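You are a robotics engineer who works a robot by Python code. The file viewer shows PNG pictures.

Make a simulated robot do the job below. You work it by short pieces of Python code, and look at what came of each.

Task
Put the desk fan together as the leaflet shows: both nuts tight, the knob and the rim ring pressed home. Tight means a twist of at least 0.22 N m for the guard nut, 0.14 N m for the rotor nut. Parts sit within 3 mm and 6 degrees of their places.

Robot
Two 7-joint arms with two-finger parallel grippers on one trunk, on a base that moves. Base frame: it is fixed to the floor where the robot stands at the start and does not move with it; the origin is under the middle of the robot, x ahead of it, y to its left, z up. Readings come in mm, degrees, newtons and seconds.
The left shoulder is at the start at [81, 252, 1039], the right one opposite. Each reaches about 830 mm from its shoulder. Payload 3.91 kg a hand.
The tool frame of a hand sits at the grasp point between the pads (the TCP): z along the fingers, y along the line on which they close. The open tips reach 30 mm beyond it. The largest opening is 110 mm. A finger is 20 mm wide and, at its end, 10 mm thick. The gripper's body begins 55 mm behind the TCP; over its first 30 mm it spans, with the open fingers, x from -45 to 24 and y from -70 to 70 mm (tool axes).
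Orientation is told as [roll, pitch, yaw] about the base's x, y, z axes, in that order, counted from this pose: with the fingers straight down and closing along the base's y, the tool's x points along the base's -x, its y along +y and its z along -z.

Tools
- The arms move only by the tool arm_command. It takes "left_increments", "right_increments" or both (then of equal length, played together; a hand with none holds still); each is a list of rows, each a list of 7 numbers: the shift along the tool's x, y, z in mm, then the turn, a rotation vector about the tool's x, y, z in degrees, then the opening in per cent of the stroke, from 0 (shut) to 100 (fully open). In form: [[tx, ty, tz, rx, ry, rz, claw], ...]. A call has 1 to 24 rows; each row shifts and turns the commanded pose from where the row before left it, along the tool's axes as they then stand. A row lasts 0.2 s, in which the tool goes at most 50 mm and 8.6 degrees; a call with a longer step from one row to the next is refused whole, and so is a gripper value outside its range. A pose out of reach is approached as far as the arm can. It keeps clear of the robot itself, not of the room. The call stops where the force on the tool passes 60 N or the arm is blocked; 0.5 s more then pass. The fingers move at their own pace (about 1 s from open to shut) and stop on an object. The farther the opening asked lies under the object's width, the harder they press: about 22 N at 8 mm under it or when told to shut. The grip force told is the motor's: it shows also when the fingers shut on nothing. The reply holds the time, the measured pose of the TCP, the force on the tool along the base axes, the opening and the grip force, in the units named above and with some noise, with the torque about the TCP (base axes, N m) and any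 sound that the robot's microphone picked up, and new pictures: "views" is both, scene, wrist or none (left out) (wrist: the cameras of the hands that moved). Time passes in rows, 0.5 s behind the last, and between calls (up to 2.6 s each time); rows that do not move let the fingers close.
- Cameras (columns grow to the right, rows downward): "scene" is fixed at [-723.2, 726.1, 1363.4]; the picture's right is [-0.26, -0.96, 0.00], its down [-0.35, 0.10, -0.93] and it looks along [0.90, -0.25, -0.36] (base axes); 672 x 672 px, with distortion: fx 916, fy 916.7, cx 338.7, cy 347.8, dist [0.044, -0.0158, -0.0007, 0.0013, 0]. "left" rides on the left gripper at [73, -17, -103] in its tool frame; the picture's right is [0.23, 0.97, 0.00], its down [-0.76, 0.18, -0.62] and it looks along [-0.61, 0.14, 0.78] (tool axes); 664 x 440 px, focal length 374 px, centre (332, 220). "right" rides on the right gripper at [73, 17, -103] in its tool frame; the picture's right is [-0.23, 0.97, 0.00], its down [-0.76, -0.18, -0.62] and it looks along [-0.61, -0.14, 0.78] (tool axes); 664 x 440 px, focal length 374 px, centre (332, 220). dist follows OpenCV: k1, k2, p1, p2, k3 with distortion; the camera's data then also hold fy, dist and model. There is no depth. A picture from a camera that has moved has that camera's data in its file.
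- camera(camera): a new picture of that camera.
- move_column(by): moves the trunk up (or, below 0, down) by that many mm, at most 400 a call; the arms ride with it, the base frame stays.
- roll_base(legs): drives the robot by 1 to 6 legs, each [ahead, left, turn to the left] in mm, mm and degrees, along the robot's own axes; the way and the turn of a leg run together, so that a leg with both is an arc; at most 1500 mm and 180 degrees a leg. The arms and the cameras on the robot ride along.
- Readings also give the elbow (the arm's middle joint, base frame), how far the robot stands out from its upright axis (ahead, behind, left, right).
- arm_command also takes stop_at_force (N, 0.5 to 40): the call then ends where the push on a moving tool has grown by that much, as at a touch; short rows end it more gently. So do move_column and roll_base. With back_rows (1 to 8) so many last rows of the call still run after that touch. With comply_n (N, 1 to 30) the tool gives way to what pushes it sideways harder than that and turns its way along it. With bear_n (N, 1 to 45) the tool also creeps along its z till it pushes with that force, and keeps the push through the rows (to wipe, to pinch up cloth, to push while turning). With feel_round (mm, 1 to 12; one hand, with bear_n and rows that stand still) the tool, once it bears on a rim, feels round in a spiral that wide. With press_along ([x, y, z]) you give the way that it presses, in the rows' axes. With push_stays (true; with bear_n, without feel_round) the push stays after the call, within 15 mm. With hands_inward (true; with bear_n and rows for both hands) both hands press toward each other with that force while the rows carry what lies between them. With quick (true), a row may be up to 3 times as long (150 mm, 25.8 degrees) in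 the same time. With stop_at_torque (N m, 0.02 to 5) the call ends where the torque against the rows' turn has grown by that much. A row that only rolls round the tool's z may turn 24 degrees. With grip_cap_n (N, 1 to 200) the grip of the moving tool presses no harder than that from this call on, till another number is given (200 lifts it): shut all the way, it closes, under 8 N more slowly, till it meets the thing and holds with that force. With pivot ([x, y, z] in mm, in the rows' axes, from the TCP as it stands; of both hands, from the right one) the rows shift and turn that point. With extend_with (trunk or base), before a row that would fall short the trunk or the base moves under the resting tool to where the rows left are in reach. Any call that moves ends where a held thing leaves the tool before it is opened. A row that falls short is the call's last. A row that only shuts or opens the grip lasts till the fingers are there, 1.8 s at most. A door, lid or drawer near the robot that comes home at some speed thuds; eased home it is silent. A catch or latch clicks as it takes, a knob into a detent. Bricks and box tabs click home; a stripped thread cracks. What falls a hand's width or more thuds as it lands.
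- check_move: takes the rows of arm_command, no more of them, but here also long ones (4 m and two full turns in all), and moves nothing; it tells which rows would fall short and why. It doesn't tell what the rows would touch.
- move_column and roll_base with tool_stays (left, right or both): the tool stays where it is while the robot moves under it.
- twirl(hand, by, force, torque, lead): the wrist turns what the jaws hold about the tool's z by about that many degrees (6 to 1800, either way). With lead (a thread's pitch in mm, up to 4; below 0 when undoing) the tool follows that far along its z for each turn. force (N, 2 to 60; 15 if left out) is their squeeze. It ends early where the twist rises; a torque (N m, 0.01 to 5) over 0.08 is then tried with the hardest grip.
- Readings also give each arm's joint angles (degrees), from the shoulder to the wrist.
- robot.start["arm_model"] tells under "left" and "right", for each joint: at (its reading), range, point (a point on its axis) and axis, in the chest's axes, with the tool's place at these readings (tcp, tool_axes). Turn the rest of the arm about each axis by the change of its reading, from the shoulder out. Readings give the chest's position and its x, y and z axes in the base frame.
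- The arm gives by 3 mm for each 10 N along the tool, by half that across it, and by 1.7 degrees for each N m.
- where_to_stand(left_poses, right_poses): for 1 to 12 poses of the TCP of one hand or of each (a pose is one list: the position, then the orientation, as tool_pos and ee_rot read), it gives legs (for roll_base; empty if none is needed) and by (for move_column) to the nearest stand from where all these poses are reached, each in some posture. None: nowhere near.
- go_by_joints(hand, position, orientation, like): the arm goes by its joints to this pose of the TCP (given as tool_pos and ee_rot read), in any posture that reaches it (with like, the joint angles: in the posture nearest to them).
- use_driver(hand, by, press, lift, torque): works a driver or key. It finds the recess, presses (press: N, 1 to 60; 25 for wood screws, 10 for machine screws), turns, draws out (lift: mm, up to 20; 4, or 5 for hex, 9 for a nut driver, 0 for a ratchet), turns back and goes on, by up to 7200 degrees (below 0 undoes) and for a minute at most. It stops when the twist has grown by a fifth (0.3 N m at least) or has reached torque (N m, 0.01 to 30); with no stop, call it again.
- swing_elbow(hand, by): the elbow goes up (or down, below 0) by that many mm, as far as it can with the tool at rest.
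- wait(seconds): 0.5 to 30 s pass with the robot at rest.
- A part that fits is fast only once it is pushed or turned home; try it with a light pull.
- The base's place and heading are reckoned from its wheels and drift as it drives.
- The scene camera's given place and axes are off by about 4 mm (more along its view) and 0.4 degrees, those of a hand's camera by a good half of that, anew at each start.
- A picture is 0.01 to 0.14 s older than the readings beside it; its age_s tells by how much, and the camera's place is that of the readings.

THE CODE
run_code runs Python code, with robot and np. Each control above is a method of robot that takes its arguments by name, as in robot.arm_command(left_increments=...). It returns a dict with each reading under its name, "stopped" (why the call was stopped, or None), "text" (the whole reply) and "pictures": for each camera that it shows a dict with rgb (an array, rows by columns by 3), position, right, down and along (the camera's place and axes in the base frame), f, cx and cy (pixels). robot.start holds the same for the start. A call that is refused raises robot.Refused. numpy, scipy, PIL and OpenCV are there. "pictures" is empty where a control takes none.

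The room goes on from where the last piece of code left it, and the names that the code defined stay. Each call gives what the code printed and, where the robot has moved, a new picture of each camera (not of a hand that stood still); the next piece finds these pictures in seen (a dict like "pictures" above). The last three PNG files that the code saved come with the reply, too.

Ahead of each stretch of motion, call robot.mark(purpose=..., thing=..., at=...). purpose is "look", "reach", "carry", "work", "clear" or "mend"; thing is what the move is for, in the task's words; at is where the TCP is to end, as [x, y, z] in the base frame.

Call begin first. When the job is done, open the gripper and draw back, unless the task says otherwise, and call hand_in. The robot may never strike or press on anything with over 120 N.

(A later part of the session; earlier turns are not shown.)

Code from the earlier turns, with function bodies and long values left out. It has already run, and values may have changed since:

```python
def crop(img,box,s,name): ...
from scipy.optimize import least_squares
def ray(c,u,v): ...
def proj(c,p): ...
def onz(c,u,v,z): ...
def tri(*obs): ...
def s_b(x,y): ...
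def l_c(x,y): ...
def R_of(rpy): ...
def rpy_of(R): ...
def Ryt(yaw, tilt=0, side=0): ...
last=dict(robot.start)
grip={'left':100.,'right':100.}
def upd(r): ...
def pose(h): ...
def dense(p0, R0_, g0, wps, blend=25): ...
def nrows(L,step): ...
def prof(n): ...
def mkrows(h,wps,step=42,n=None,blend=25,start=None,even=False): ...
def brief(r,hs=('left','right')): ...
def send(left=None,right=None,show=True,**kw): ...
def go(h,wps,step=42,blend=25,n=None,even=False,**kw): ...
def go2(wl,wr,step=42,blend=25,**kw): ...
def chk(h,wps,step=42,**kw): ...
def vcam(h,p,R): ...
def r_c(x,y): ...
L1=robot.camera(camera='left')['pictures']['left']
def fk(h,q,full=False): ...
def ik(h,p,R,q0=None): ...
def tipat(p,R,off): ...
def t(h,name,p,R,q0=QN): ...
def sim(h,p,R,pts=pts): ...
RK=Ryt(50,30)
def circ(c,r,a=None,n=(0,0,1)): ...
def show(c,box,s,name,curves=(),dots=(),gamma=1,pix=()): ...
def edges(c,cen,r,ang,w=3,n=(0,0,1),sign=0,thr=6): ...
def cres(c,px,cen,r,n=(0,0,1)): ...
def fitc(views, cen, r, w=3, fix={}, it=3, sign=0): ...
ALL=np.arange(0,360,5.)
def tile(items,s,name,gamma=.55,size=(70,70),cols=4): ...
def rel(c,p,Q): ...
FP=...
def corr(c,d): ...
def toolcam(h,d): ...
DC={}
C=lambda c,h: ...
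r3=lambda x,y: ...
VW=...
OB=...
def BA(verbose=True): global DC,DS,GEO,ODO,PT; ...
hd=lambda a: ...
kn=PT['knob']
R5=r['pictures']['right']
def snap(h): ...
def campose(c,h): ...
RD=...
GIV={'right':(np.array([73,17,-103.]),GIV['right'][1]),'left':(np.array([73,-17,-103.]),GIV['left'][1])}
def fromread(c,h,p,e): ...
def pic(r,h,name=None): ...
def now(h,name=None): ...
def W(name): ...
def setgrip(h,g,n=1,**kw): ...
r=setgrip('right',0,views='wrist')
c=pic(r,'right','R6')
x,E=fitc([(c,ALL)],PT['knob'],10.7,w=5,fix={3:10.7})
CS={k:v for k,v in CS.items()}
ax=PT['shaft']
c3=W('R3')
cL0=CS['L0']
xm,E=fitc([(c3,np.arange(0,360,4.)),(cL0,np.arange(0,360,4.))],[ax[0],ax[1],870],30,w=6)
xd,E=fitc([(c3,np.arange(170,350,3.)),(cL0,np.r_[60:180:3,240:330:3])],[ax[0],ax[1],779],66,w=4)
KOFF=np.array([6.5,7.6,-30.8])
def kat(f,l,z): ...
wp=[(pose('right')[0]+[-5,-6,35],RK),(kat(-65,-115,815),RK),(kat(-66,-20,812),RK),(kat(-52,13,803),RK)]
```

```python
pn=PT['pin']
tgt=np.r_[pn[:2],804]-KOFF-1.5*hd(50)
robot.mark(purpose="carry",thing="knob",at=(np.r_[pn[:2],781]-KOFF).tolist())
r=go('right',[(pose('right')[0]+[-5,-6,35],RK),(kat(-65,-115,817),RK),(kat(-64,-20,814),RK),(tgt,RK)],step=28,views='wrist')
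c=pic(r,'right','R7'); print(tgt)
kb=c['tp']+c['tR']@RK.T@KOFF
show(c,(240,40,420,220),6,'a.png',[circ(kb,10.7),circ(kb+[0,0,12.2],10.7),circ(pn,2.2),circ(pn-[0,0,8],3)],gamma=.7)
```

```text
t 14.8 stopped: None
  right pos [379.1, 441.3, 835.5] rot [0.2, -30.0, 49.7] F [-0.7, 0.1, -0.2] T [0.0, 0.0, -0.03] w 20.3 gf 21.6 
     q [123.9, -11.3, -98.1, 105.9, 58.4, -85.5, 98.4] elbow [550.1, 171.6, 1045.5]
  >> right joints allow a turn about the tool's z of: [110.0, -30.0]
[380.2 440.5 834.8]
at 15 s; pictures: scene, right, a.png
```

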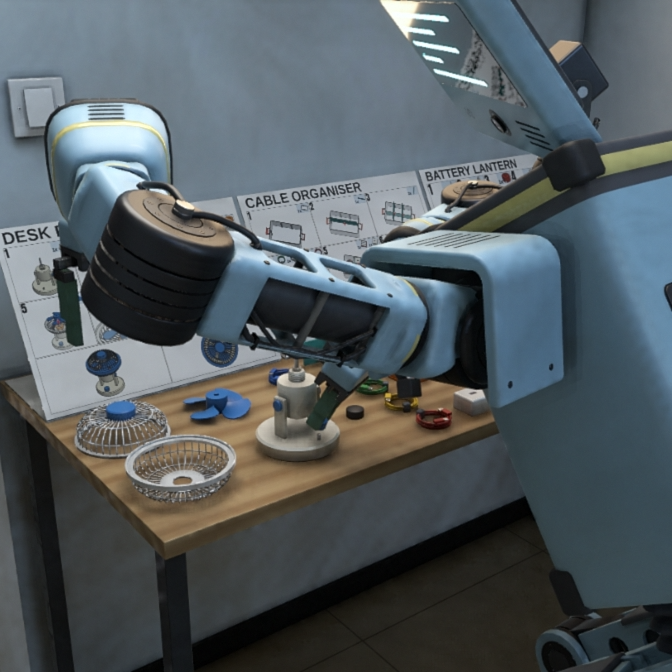

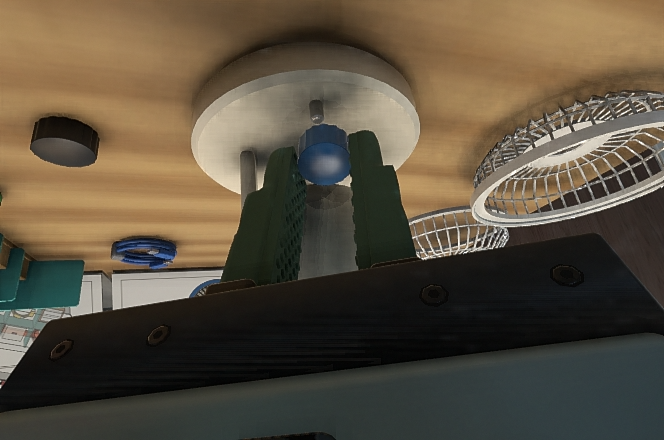

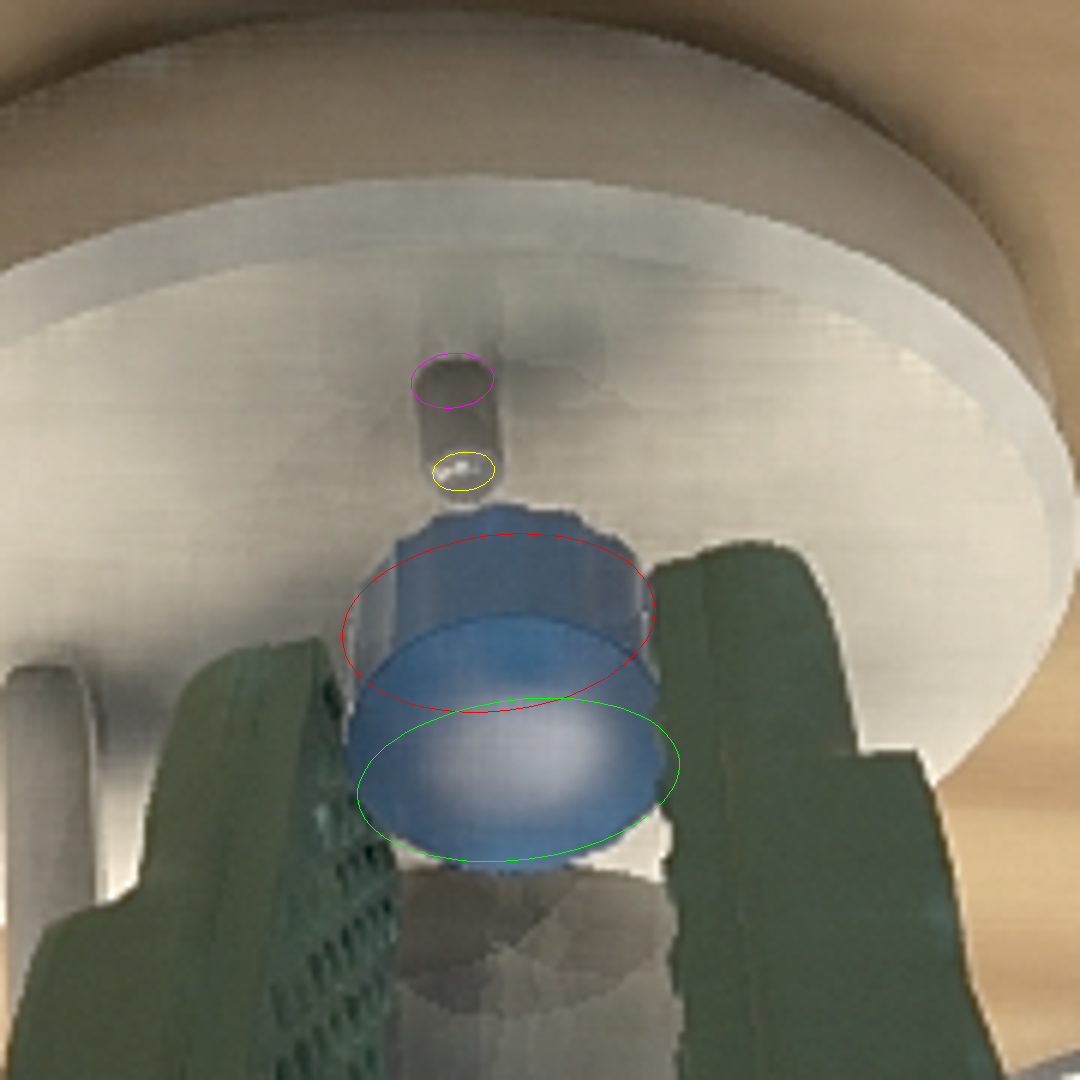

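```python
def fitcn(c,cen,r,n,ang=ALL,w=4,it=3,fixr=True,sign=0,e=None):
    x=np.r_[cen,n[0]/n[2],n[1]/n[2]]
    for k in range(it):
        E=edges(c,x[:3],r,ang,w if k==0 else 2,n=(x[3],x[4],1),sign=sign) if e is None else e
        s=least_squares(lambda y:cres(c,E,y[:3],r,(y[3],y[4],1)),x,loss='cauchy',f_scale=.4,x_scale=[1,1,1,.05,.05]); x=s.x
    n=np.r_[x[3:],1];n/=np.linalg.norm(n); print('cen',x[:3].round(2).tolist(),'n',n.round(3).tolist(),'tilt',np.degrees(np.arccos(n[2])).round(1),'med',np.median(abs(s.fun)).round(2),len(E)); return x[:3],n,E
n0=-np.sin(np.radians(22))*hd(50)+[0,0,np.cos(np.radians(22))]
kt,kn_,E=fitcn(c,kb+[0,0,12.2]-2*hd(50),10.7,n0)
print('tool',c['tR'].T@(kt-c['tp']),(c['tR'].T@kn_).round(3).tolist())
show(c,(270,90,380,200),9,'a.png',[circ(kt,10.7,n=kn_),circ(kt-12.2*kn_,10.7,n=kn_)],gamma=.7,pix=E)
crop(seen['scene']['rgb'],(250,340,380,470),8,'b.png')
```

```text
cen [385.36, 448.04, 814.69] n [-0.221, -0.3, 0.928] tilt 21.9 med 0.32 69
tool [ 2.4 -0.5 22.6] [-0.142, -0.022, -0.99]
at 15 s; pictures: a.png, b.png
```

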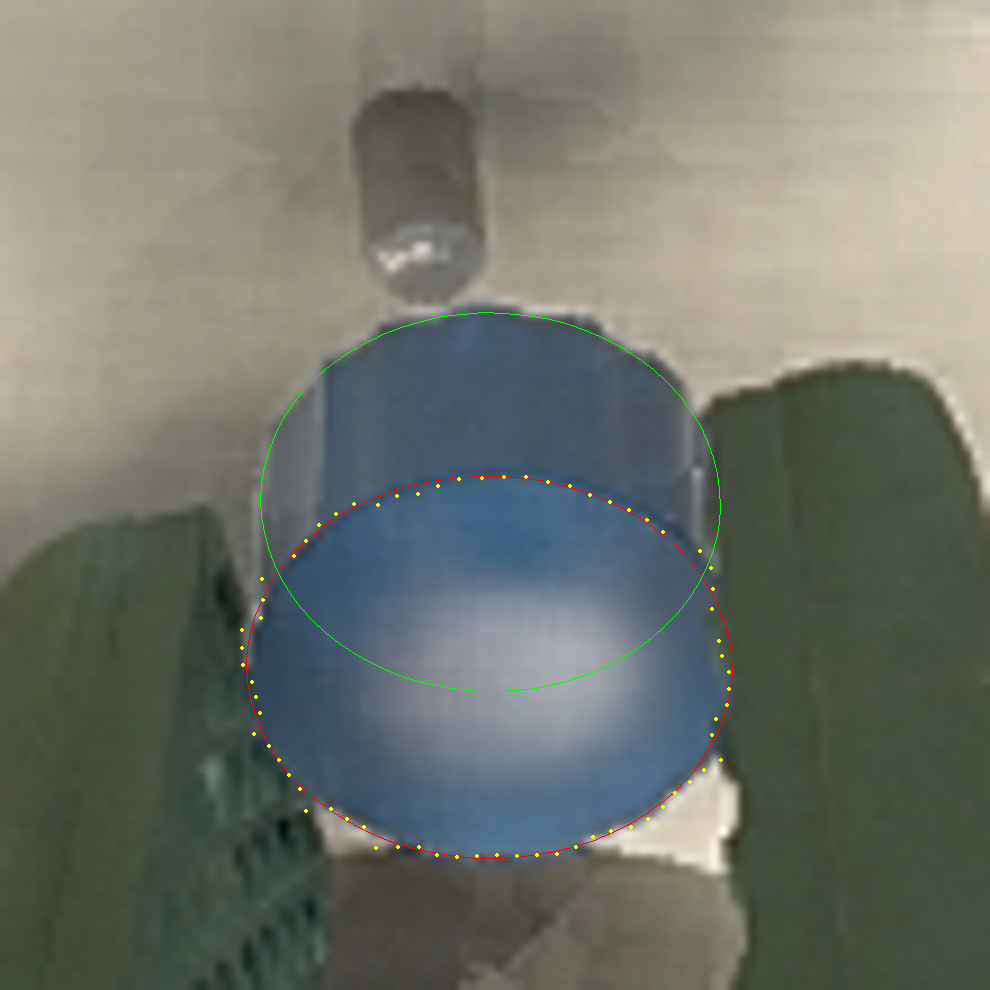

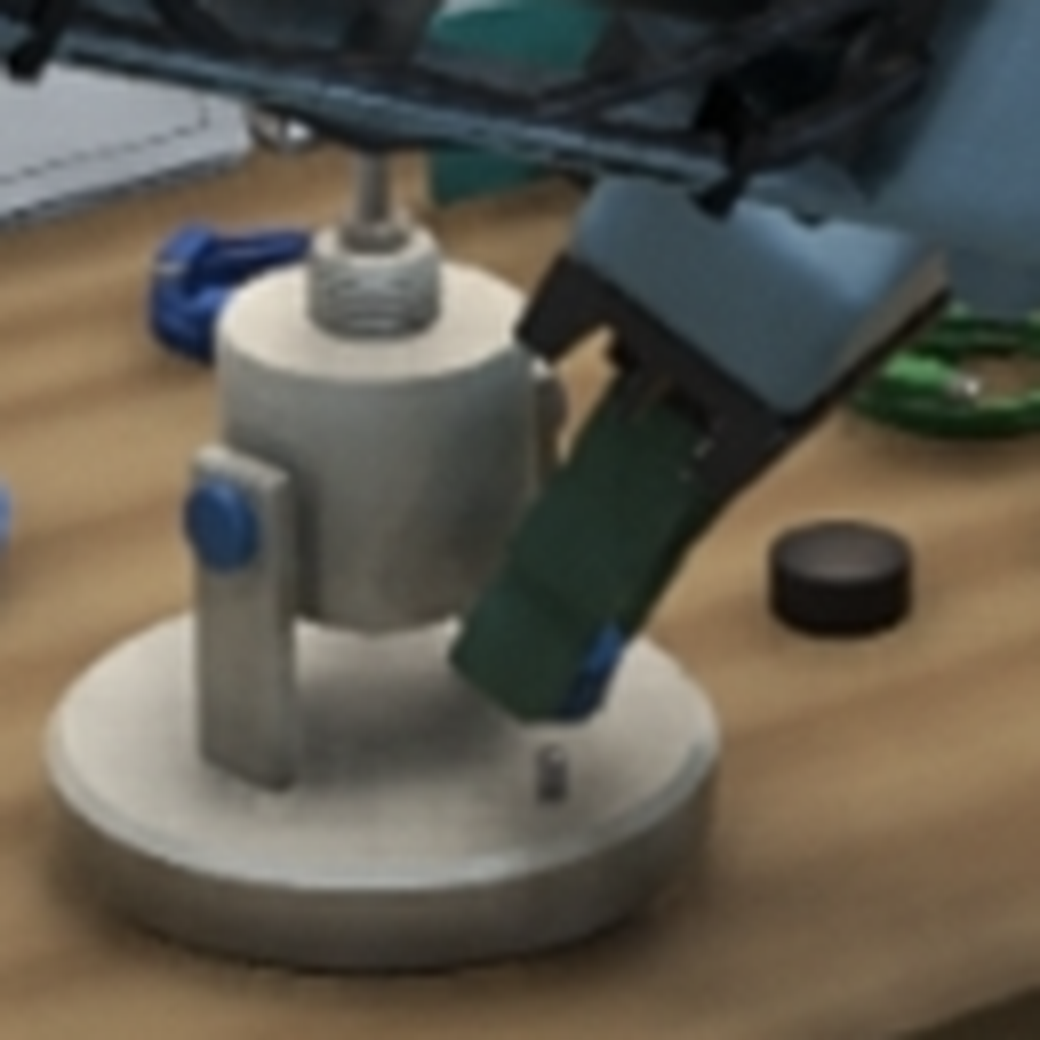

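```python
r=upd(robot.wait(seconds=1.5)); brief(r,['right'])
c=now('right','R7b')
kt,kn_,E=fitcn(c,kt,10.7,kn_); print('tool',c['tR'].T@(kt-c['tp']),(c['tR'].T@kn_).round(3).tolist())
show(c,(270,90,380,200),9,'a.png',[circ(kt,10.7,n=kn_),circ(kt-12.2*kn_,10.7,n=kn_)],gamma=.7,pix=E)
```

```text
t 16.3 stopped: None
  right pos [379.4, 441.1, 835.8] rot [0.2, -30.0, 49.7] F [-0.1, 1.0, -0.9] T [0.0, 0.04, 0.03] w 20.3 gf 22.1 
     q [123.9, -11.2, -98.0, 105.9, 58.4, -85.5, 98.5] elbow [550.1, 171.6, 1045.5]
cen [385.58, 447.78, 815.03] n [-0.217, -0.311, 0.925] tilt 22.3 med 0.28 68
tool [ 2.5 -0.5 22.5] [-0.136, -0.032, -0.99]
at 16 s; pictures: scene, a.png
```

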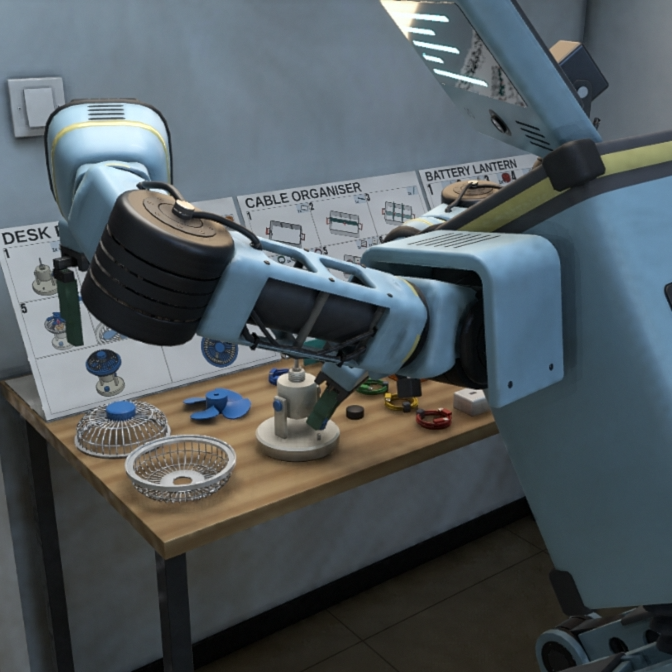

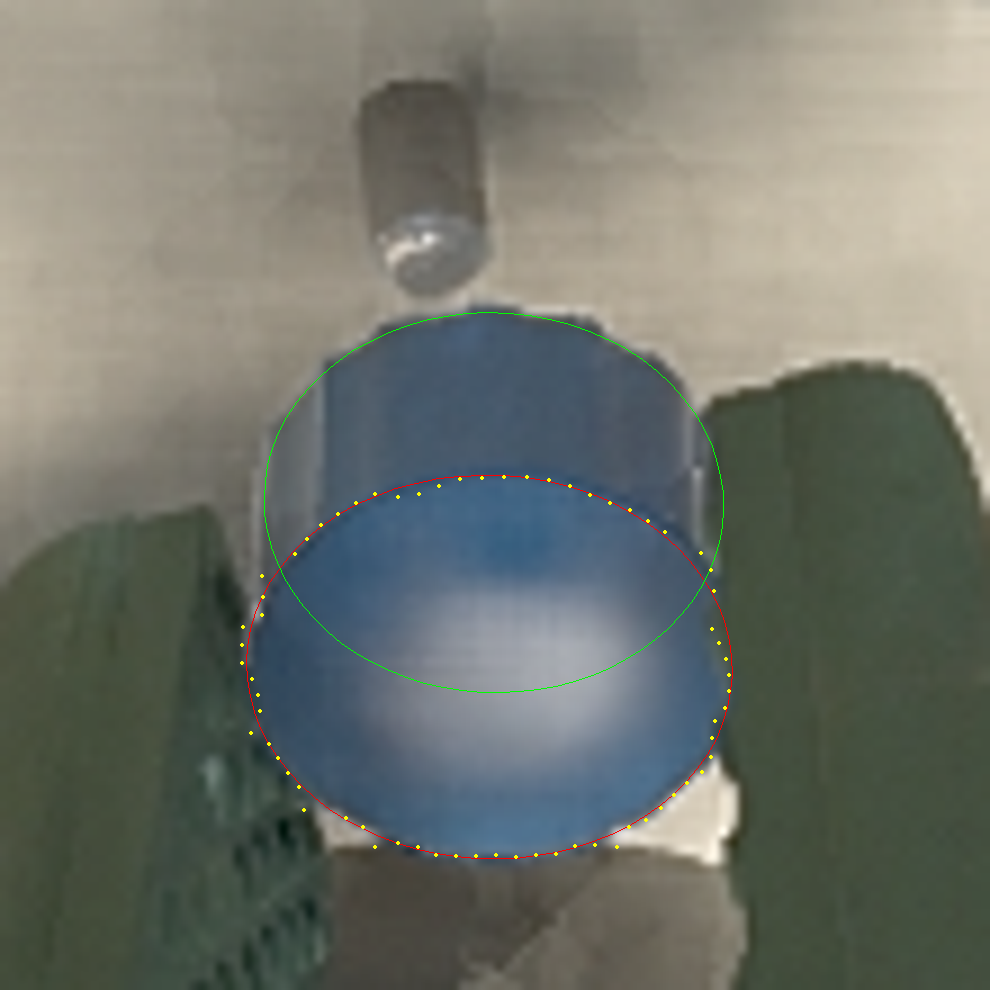

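```python
OB['pin']['R7b']=(317.5,118.4)
for k,cc in (('R7b',W('R7b')),('R5',W('R5')),('R3',W('R3'))):
    x,E=fitc([(cc,ALL)],PT['black'],13.3,w=5,fix={2:773.3}); OB['black'][k]=tuple(proj(cc,x[:3])[0])
CS=BA(False); print({k:PT[k] for k in('pin','black','knob','shaft')},DC)
pn=PT['pin']; c=W('R7b')
cv=[circ(pn,2),circ(pn-[0,0,1.2],3),circ(pn-[0,0,8.5],3)]
show(c,(295,90,345,135),16,'a.png',cv,gamma=.7); show(W('R3'),(570,15,615,55),16,'b.png',cv)
x,E=fitc([(c,np.arange(170,290,3.)),(W('R3'),np.arange(170,350,3.))],[424.5,471.7,779],60,w=3)
x2,E=fitc([(c,np.arange(170,290,3.)),(W('R3'),np.arange(170,350,3.))],[424.5,471.7,782],57,w=2)
kt,kn_,E=fitcn(c,kt,10.7,kn_); KB=c['tR'].T@(kt-12.2*kn_-c['tp']); KB[1]=0; print(KB)
RK2=Ryt(42,12)
chk('right',[(tipat(np.r_[pn[:2],796],RK2,KB),RK2),(tipat(np.r_[pn[:2],780],RK2,KB),RK2)],step=15)
```

```text
fit [491.49, 367.74, 773.3, 13.66] n [69] med px 0.14
fit [491.14, 367.79, 773.3, 13.65] n [70] med px 0.4
fit [491.2, 368.51, 773.3, 13.73] n [67] med px 0.23
{'pin': array([387.6, 449.1, 790.6]), 'black': array([491.2, 367.9, 773.3]), 'knob': array([553.7, 379.9, 773.6]), 'shaft': array([424.7, 471.9, 911.9])} {'left': array([ 3.1, -0.4, -0.6,  0.4,  0.2, -0.1]), 'right': array([ 2.2, -0.5, -5.4,  0.3,  0.1,  0. ])}
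fit [424.21, 471.69, 779.41, 59.89] n [40, 60] med px 0.21
fit [424.24, 471.75, 782.39, 56.87] n [32, 57] med px 0.19
cen [385.86, 448.01, 814.78] n [-0.218, -0.314, 0.924] tilt 22.5 med 0.3 69
[ 3.9  0.  35. ]
12 rows: every row is in reach
at 16 s; pictures: scene, a.png, b.png
```

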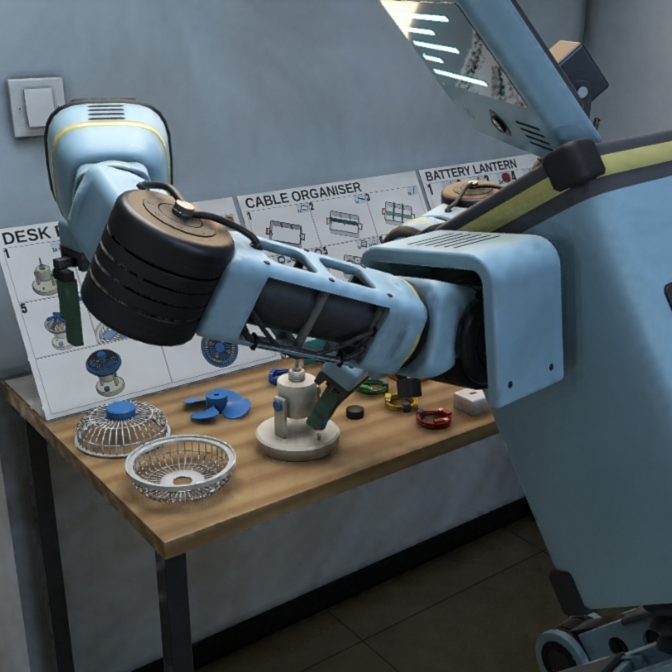

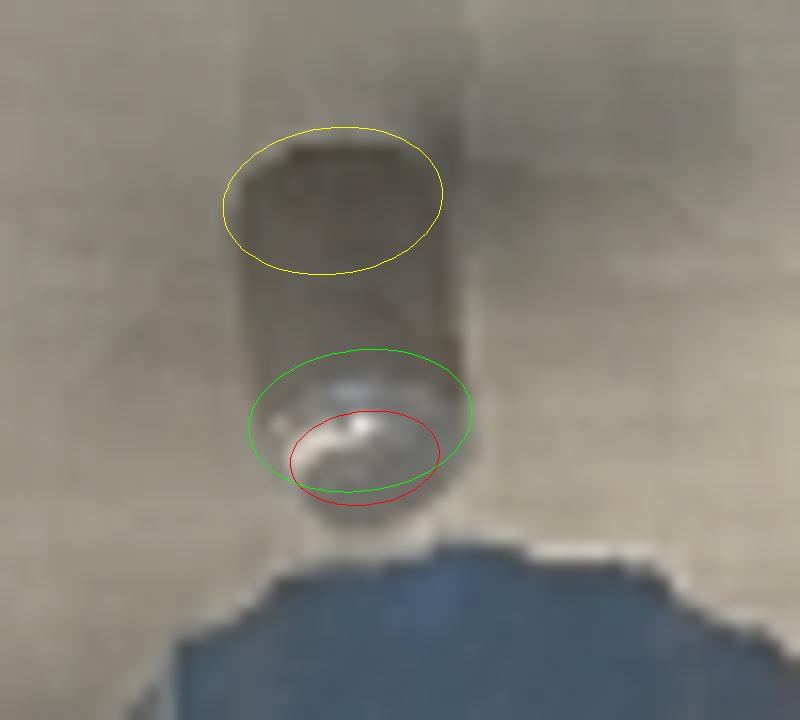

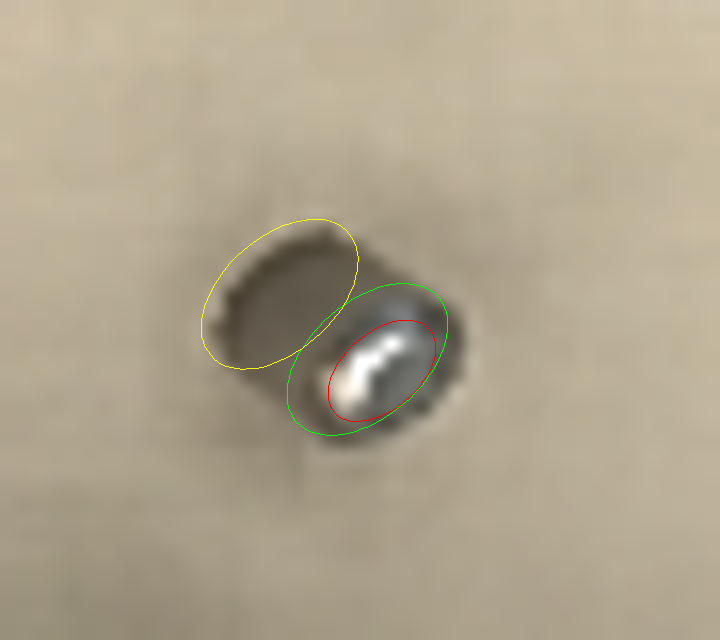

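```python
pn=np.array([387.6,449.3,791.5])
robot.mark(purpose="carry",thing="knob",at=tipat(np.r_[pn[:2],782.5],RK2,KB).tolist())
r=go('right',[(tipat(np.r_[pn[:2],798],RK2,KB),RK2)],step=22,views='wrist')
c=pic(r,'right','R8')
kt,kn_,E=fitcn(c,c['tp']+c['tR']@np.array([2.4,-.5,22.6]),10.7,c['tR']@np.array([-.136,-.03,-.99]))
print('knob bottom',kt-12.2*kn_,'by tool',c['tp']+c['tR']@KB)
cv=[circ(pn,2),circ(pn-[0,0,1.2],3),circ(pn-[0,0,9],3),circ(kt,10.7,n=kn_),circ([424.2,471.7,779.4],59.9),circ([424.2,471.7,782.4],56.9)]
show(c,(230,40,420,210),6,'a.png',cv,gamma=.7)
crop(r['pictures']['scene']['rgb'] if 'scene' in r['pictures'] else snap('scene')['rgb'],(250,330,380,470),8,'b.png')
```

```text
t 18.0 stopped: None
  right pos [385.3, 446.5, 832.9] rot [0.0, -12.4, 42.0] F [-0.7, 0.7, 0.6] T [0.0, 0.01, 0.01] w 20.3 gf 21.7 
     q [121.8, -12.7, -92.6, 92.8, 75.9, -88.3, 91.8] elbow [543.1, 178.2, 1031.0]
  >> right joints allow a turn about the tool's z of: [90.0, -100.0]
cen [388.05, 448.29, 809.12] n [-0.074, -0.059, 0.996] tilt 5.4 med 0.29 68
knob bottom [389. 449. 797.] by tool [388.  449.  797.9]
at 18 s; pictures: scene, right, a.png, b.png
```

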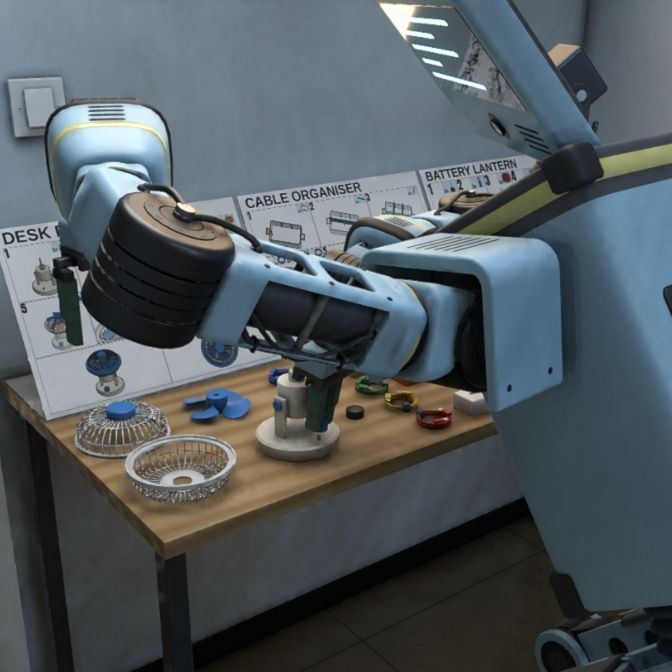

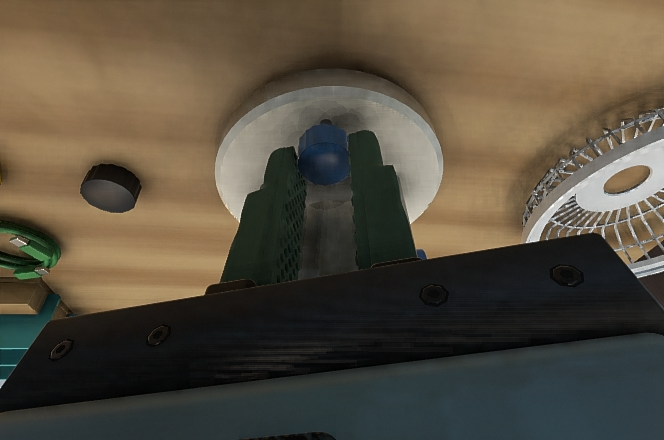

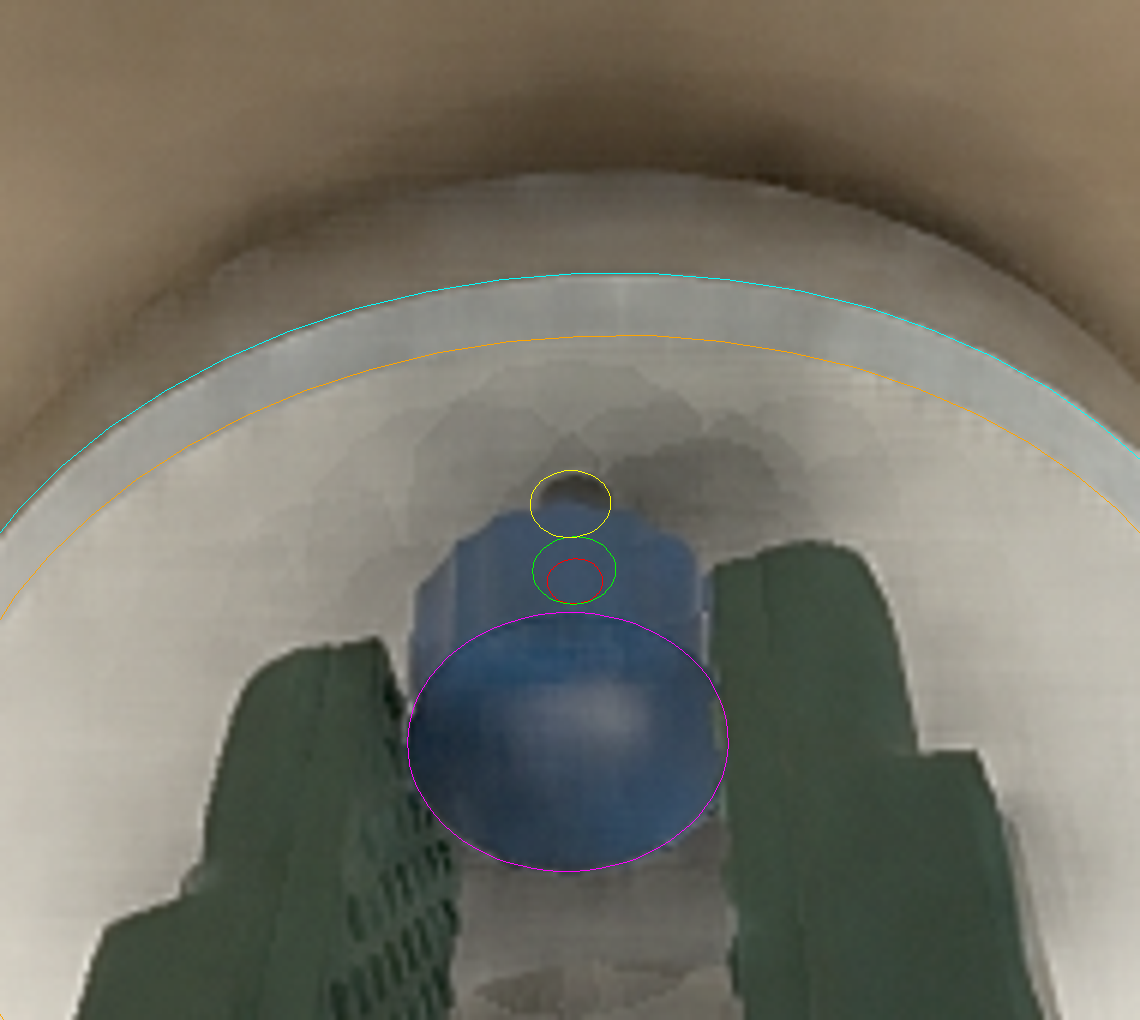

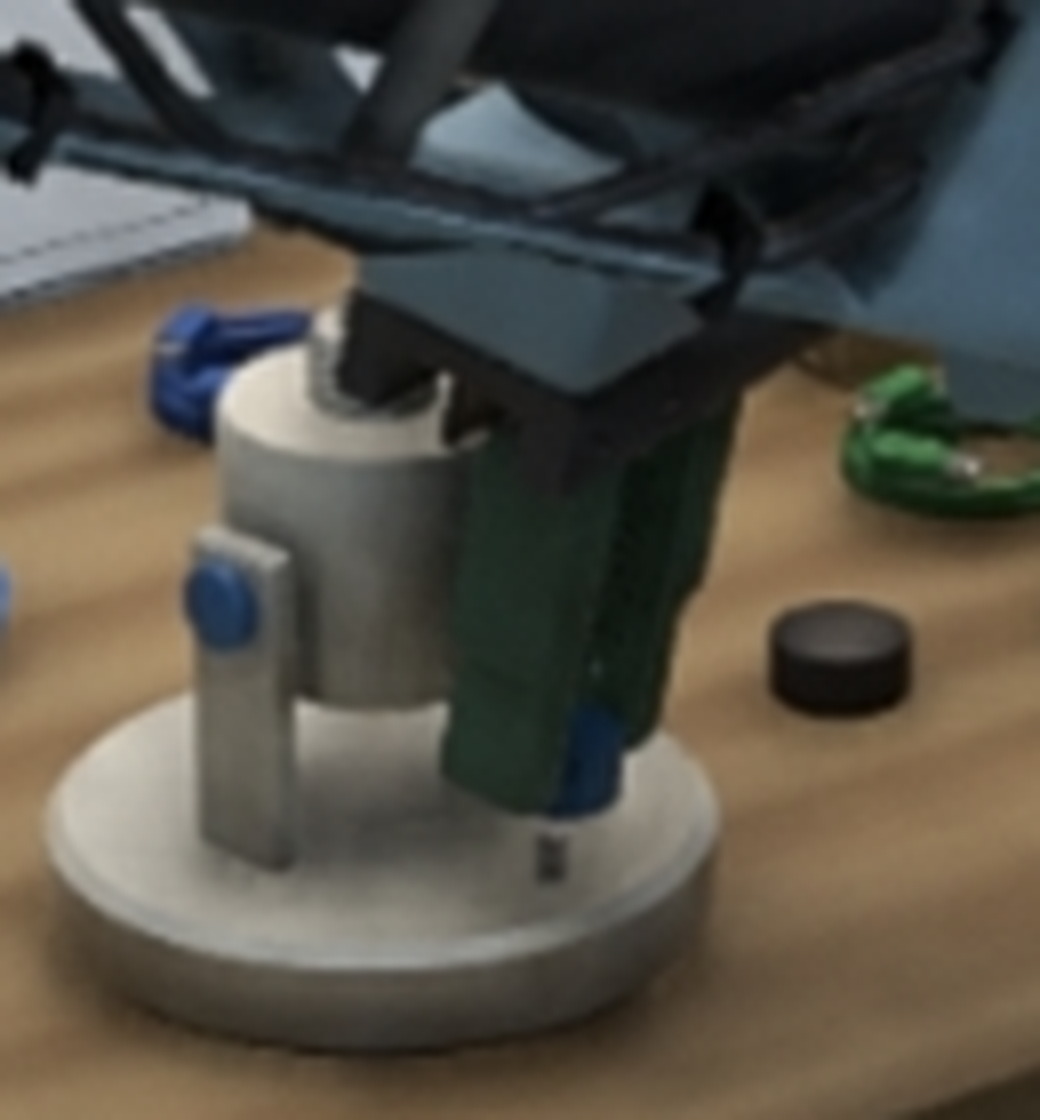

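```python
def rel_rows(h,d,n,g=None,rot=(0,0,0)):
    p,R=pose(h); v=R.T@np.array(d,float)/n; g=grip[h] if g is None else g
    return [[*map(float,v),*[float(a)/n for a in rot],g] for i in range(n)]
robot.mark(purpose="work",thing="knob",at=[384.6,447.0,818])
r=send(right=rel_rows('right',[-.7,.5,-3],1)+rel_rows('right',[0,0,-12],6),stop_at_force=5,views='wrist')
c=pic(r,'right'); print(c['tp']+c['tR']@KB)
show(c,(230,40,420,210),6,'a.png',cv[:3],gamma=.7)
crop(snap('scene')['rgb'],(250,330,380,470),8,'b.png')
```

```text
t 19.8 stopped: stopped in row 6 (right hand): the force on the tool changed by as much as was asked; the commanded pose now lies on the row's line, as far along as the tool got
  right pos [384.6, 447.2, 825.1] rot [-0.1, -12.6, 42.0] F [0.3, 0.6, -0.3] T [0.02, -0.03, -0.04] w 20.3 gf 21.9 
     q [120.9, -13.0, -93.4, 92.3, 74.9, -87.8, 91.8] elbow [541.4, 176.6, 1025.5]
  >> right joints allow a turn about the tool's z of: [90.0, -100.0] | stopped in row 6 (right hand): the force on the tool changed by as much as was asked; the commanded pose now lies on the row's line, as far along as the tool got
[387.5 449.7 790.1]
at 20 s; pictures: scene, right, a.png, b.png
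```

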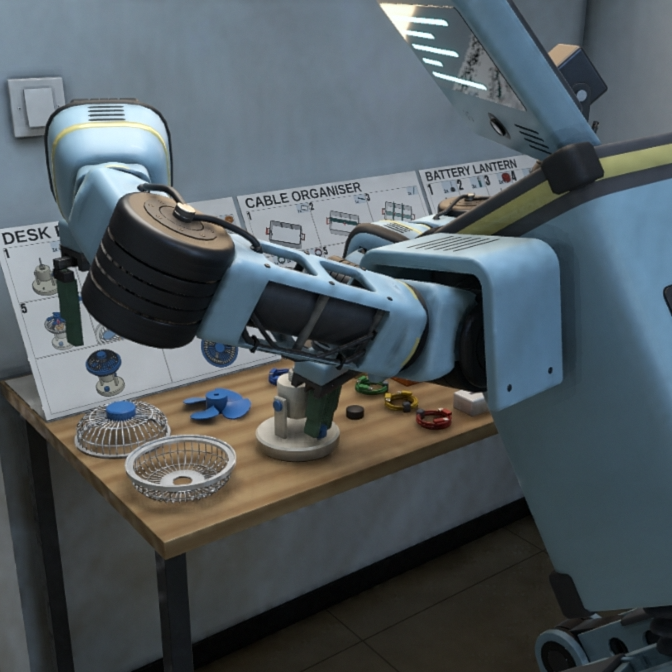

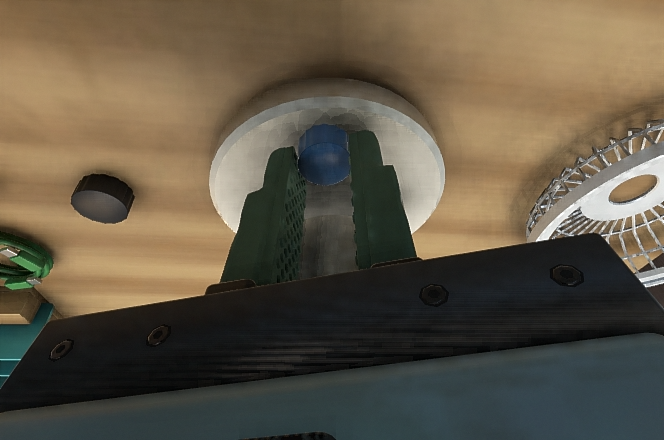

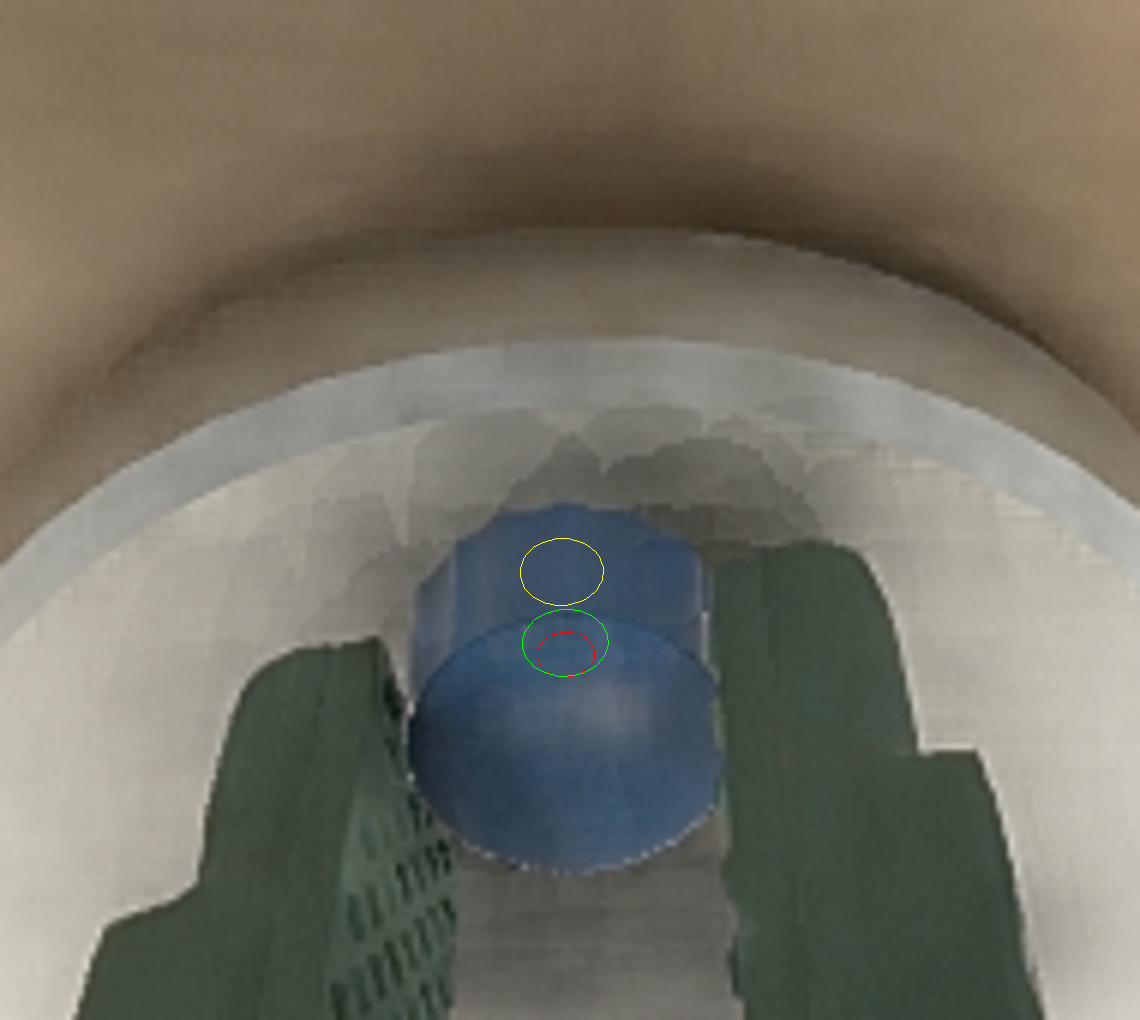

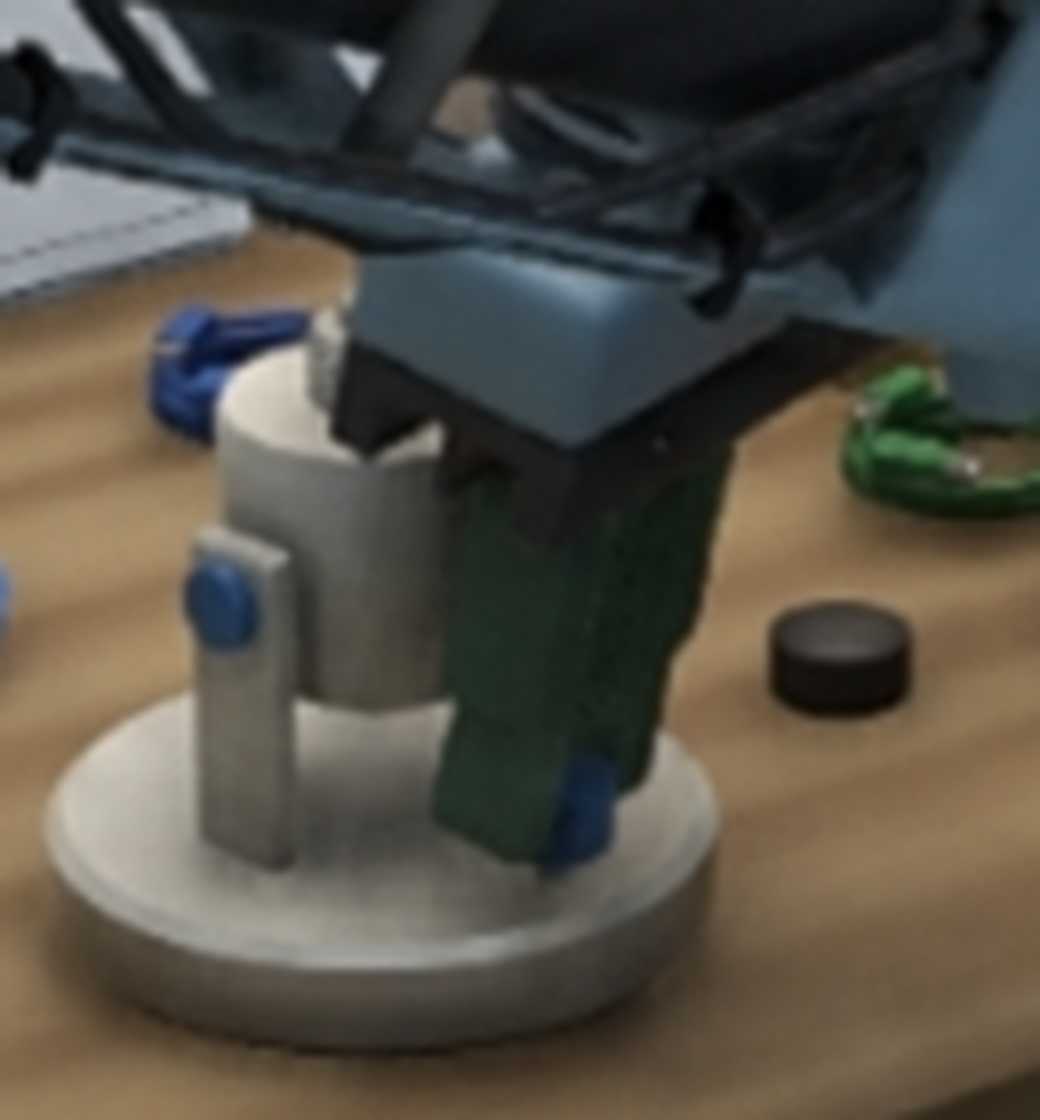

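```python
def down(h): return (pose(h)[1].T@np.array([0,0,-1.])).tolist()
r=send(right=[[0,0,0,0,0,0,0]]*8,bear_n=18,feel_round=2.5,press_along=down('right'),views='wrist')
c=pic(r,'right'); print(c['tp']+c['tR']@KB)
kt,kn_,E=fitcn(c,c['tp']+c['tR']@np.array([2.4,-.5,22.6]),10.7,c['tR']@np.array([-.136,-.03,-.99]))
show(c,(230,40,420,210),6,'a.png',[circ(np.r_[pn[:2],782.5],10.7),circ(np.r_[pn[:2],794.7],10.7)]+cv[4:],gamma=.7)
crop(snap('scene')['rgb'],(250,330,380,470),8,'b.png')
```

```text
t 22.3 stopped: stopped in row 8 (right hand): it sank and bears again, or is held from two sides; the commanded pose is now the measured one
  right pos [384.5, 448.6, 816.0] rot [0.1, -12.9, 42.0] F [0.2, 0.1, 0.2] T [0.01, -0.02, 0.04] w 20.4 gf 22.3 
     q [120.0, -12.8, -94.1, 92.5, 73.6, -87.2, 92.0] elbow [541.5, 174.2, 1022.4]
  >> right joints allow a turn about the tool's z of: [100.0, -90.0] | the right tool went since the first touch: [0.5, 0.4, -1.6] | heard: snap | stopped in row 8 (right hand): it sank and bears again, or is held from two sides; the commanded pose is now the measured one
[387.4 451.3 781. ]
cen [386.77, 450.33, 795.12] n [0.018, -0.036, 0.999] tilt 2.3 med 0.37 64
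at 22 s; pictures: scene, right, a.png, b.png
```

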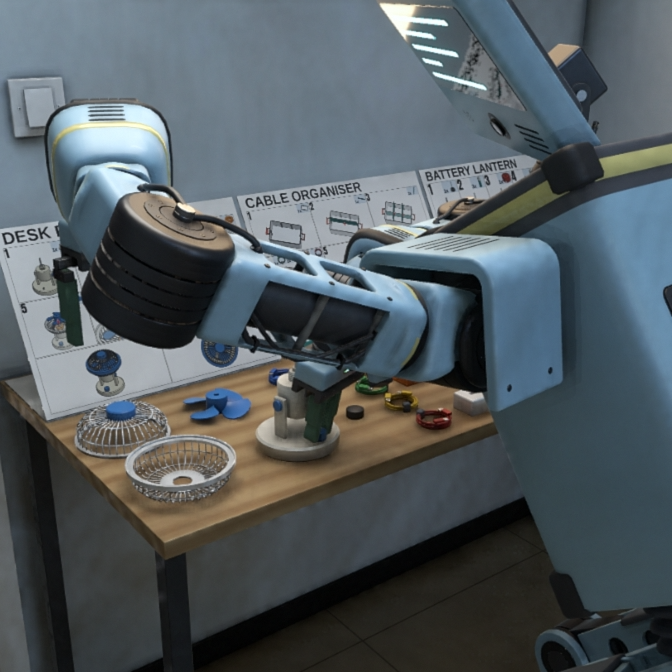

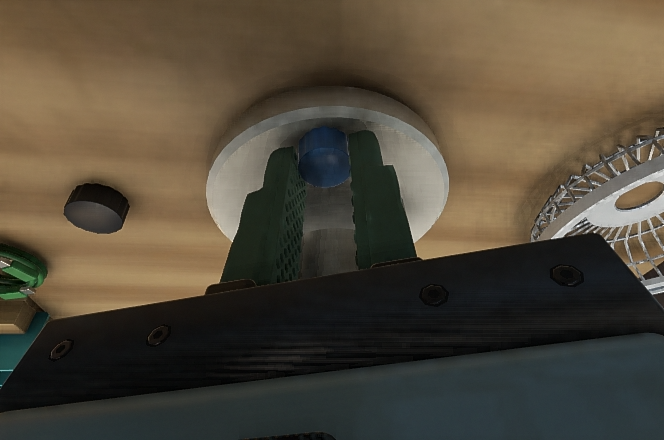

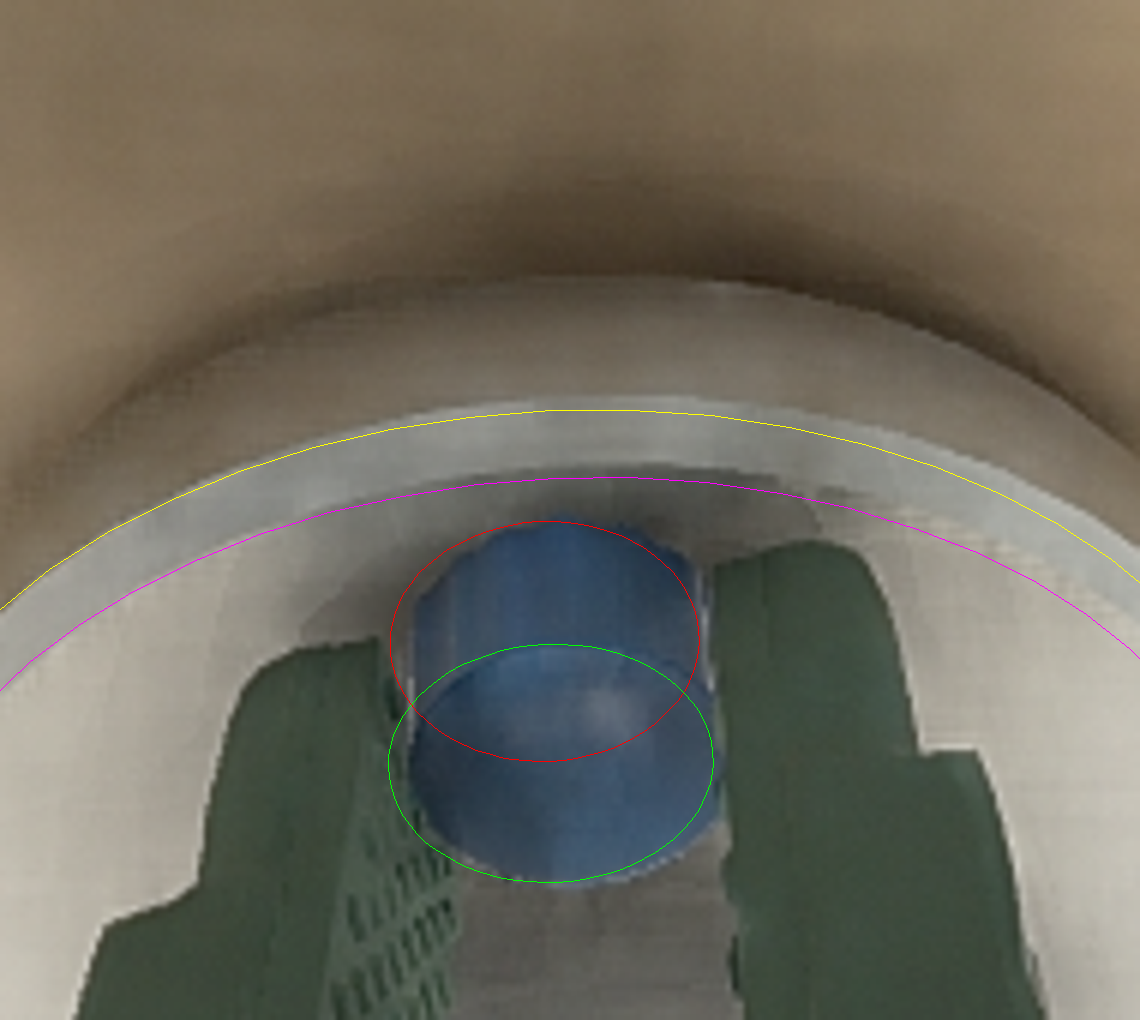

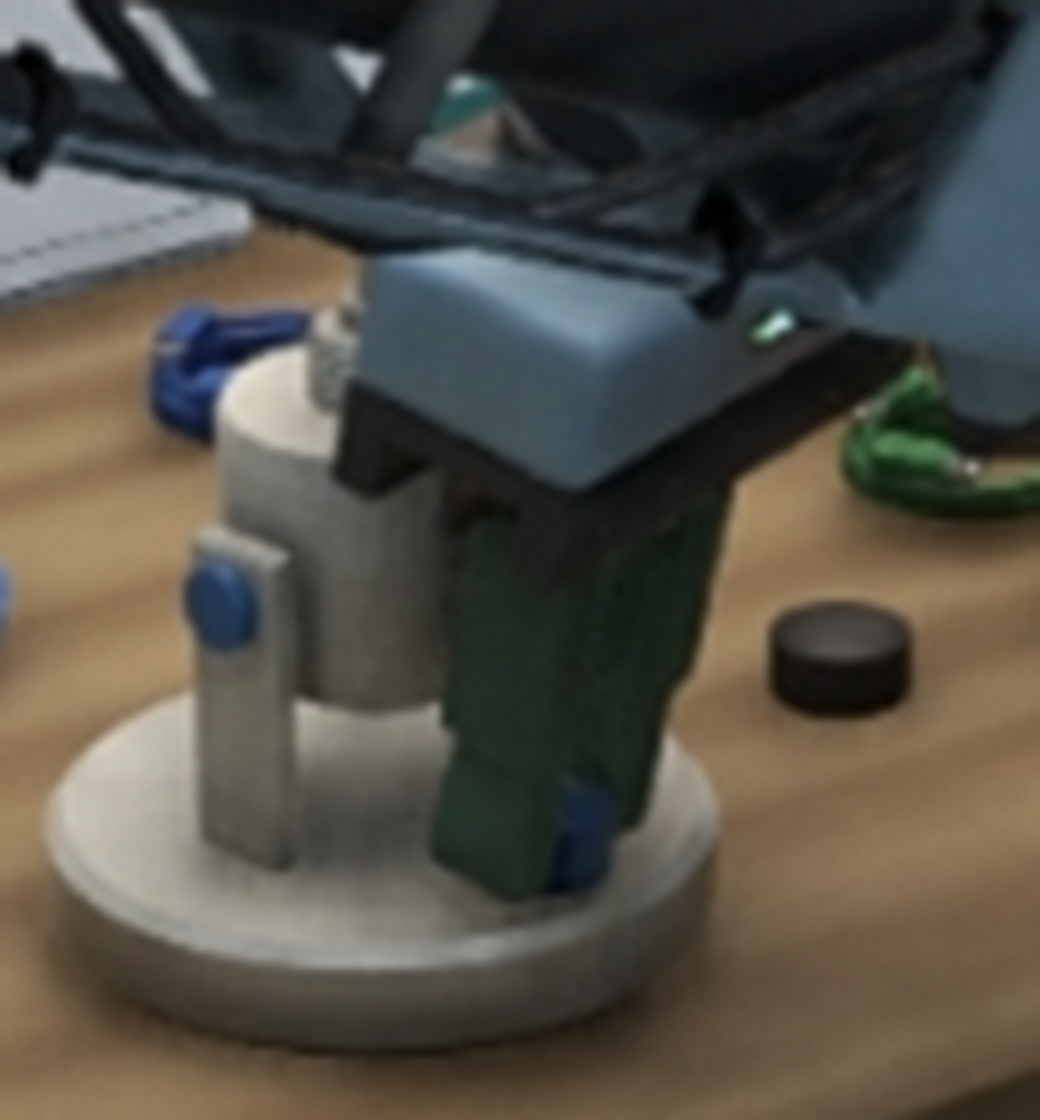

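```python
CS=BA(False); hc=PT['hole']; print(hc)
cL0,cL1,cS=CS['L0'],CS['L1'],CS['S0']
xh,E=fitc([(cL0,ALL),(cL1,ALL),(W('R8'),np.arange(0,360,5.))],hc,13,w=3)
xp,E=fitc([(cL0,ALL),(cL1,ALL)],xh[:3],28,w=4)
def rad(c,u,v,z,cen): return np.linalg.norm(onz(c,u,v,z)[:2]-cen[:2])
crop(L1['rgb'],(120,0,320,150),7,'a.png')
crop(W('R7')['rgb'],(455,80,664,240),7,'b.png')
crop(W('R8')['rgb'],(510,90,664,250),7,'c.png')
```

```text
[352.6 643.1 762.6]
fit [353.14, 643.61, 761.72, 12.93] n [72, 72, 29] med px 0.22
fit [353.12, 643.77, 762.18, 29.17] n [53, 72] med px 0.17
at 22 s; pictures: a.png, b.png, c.png
```

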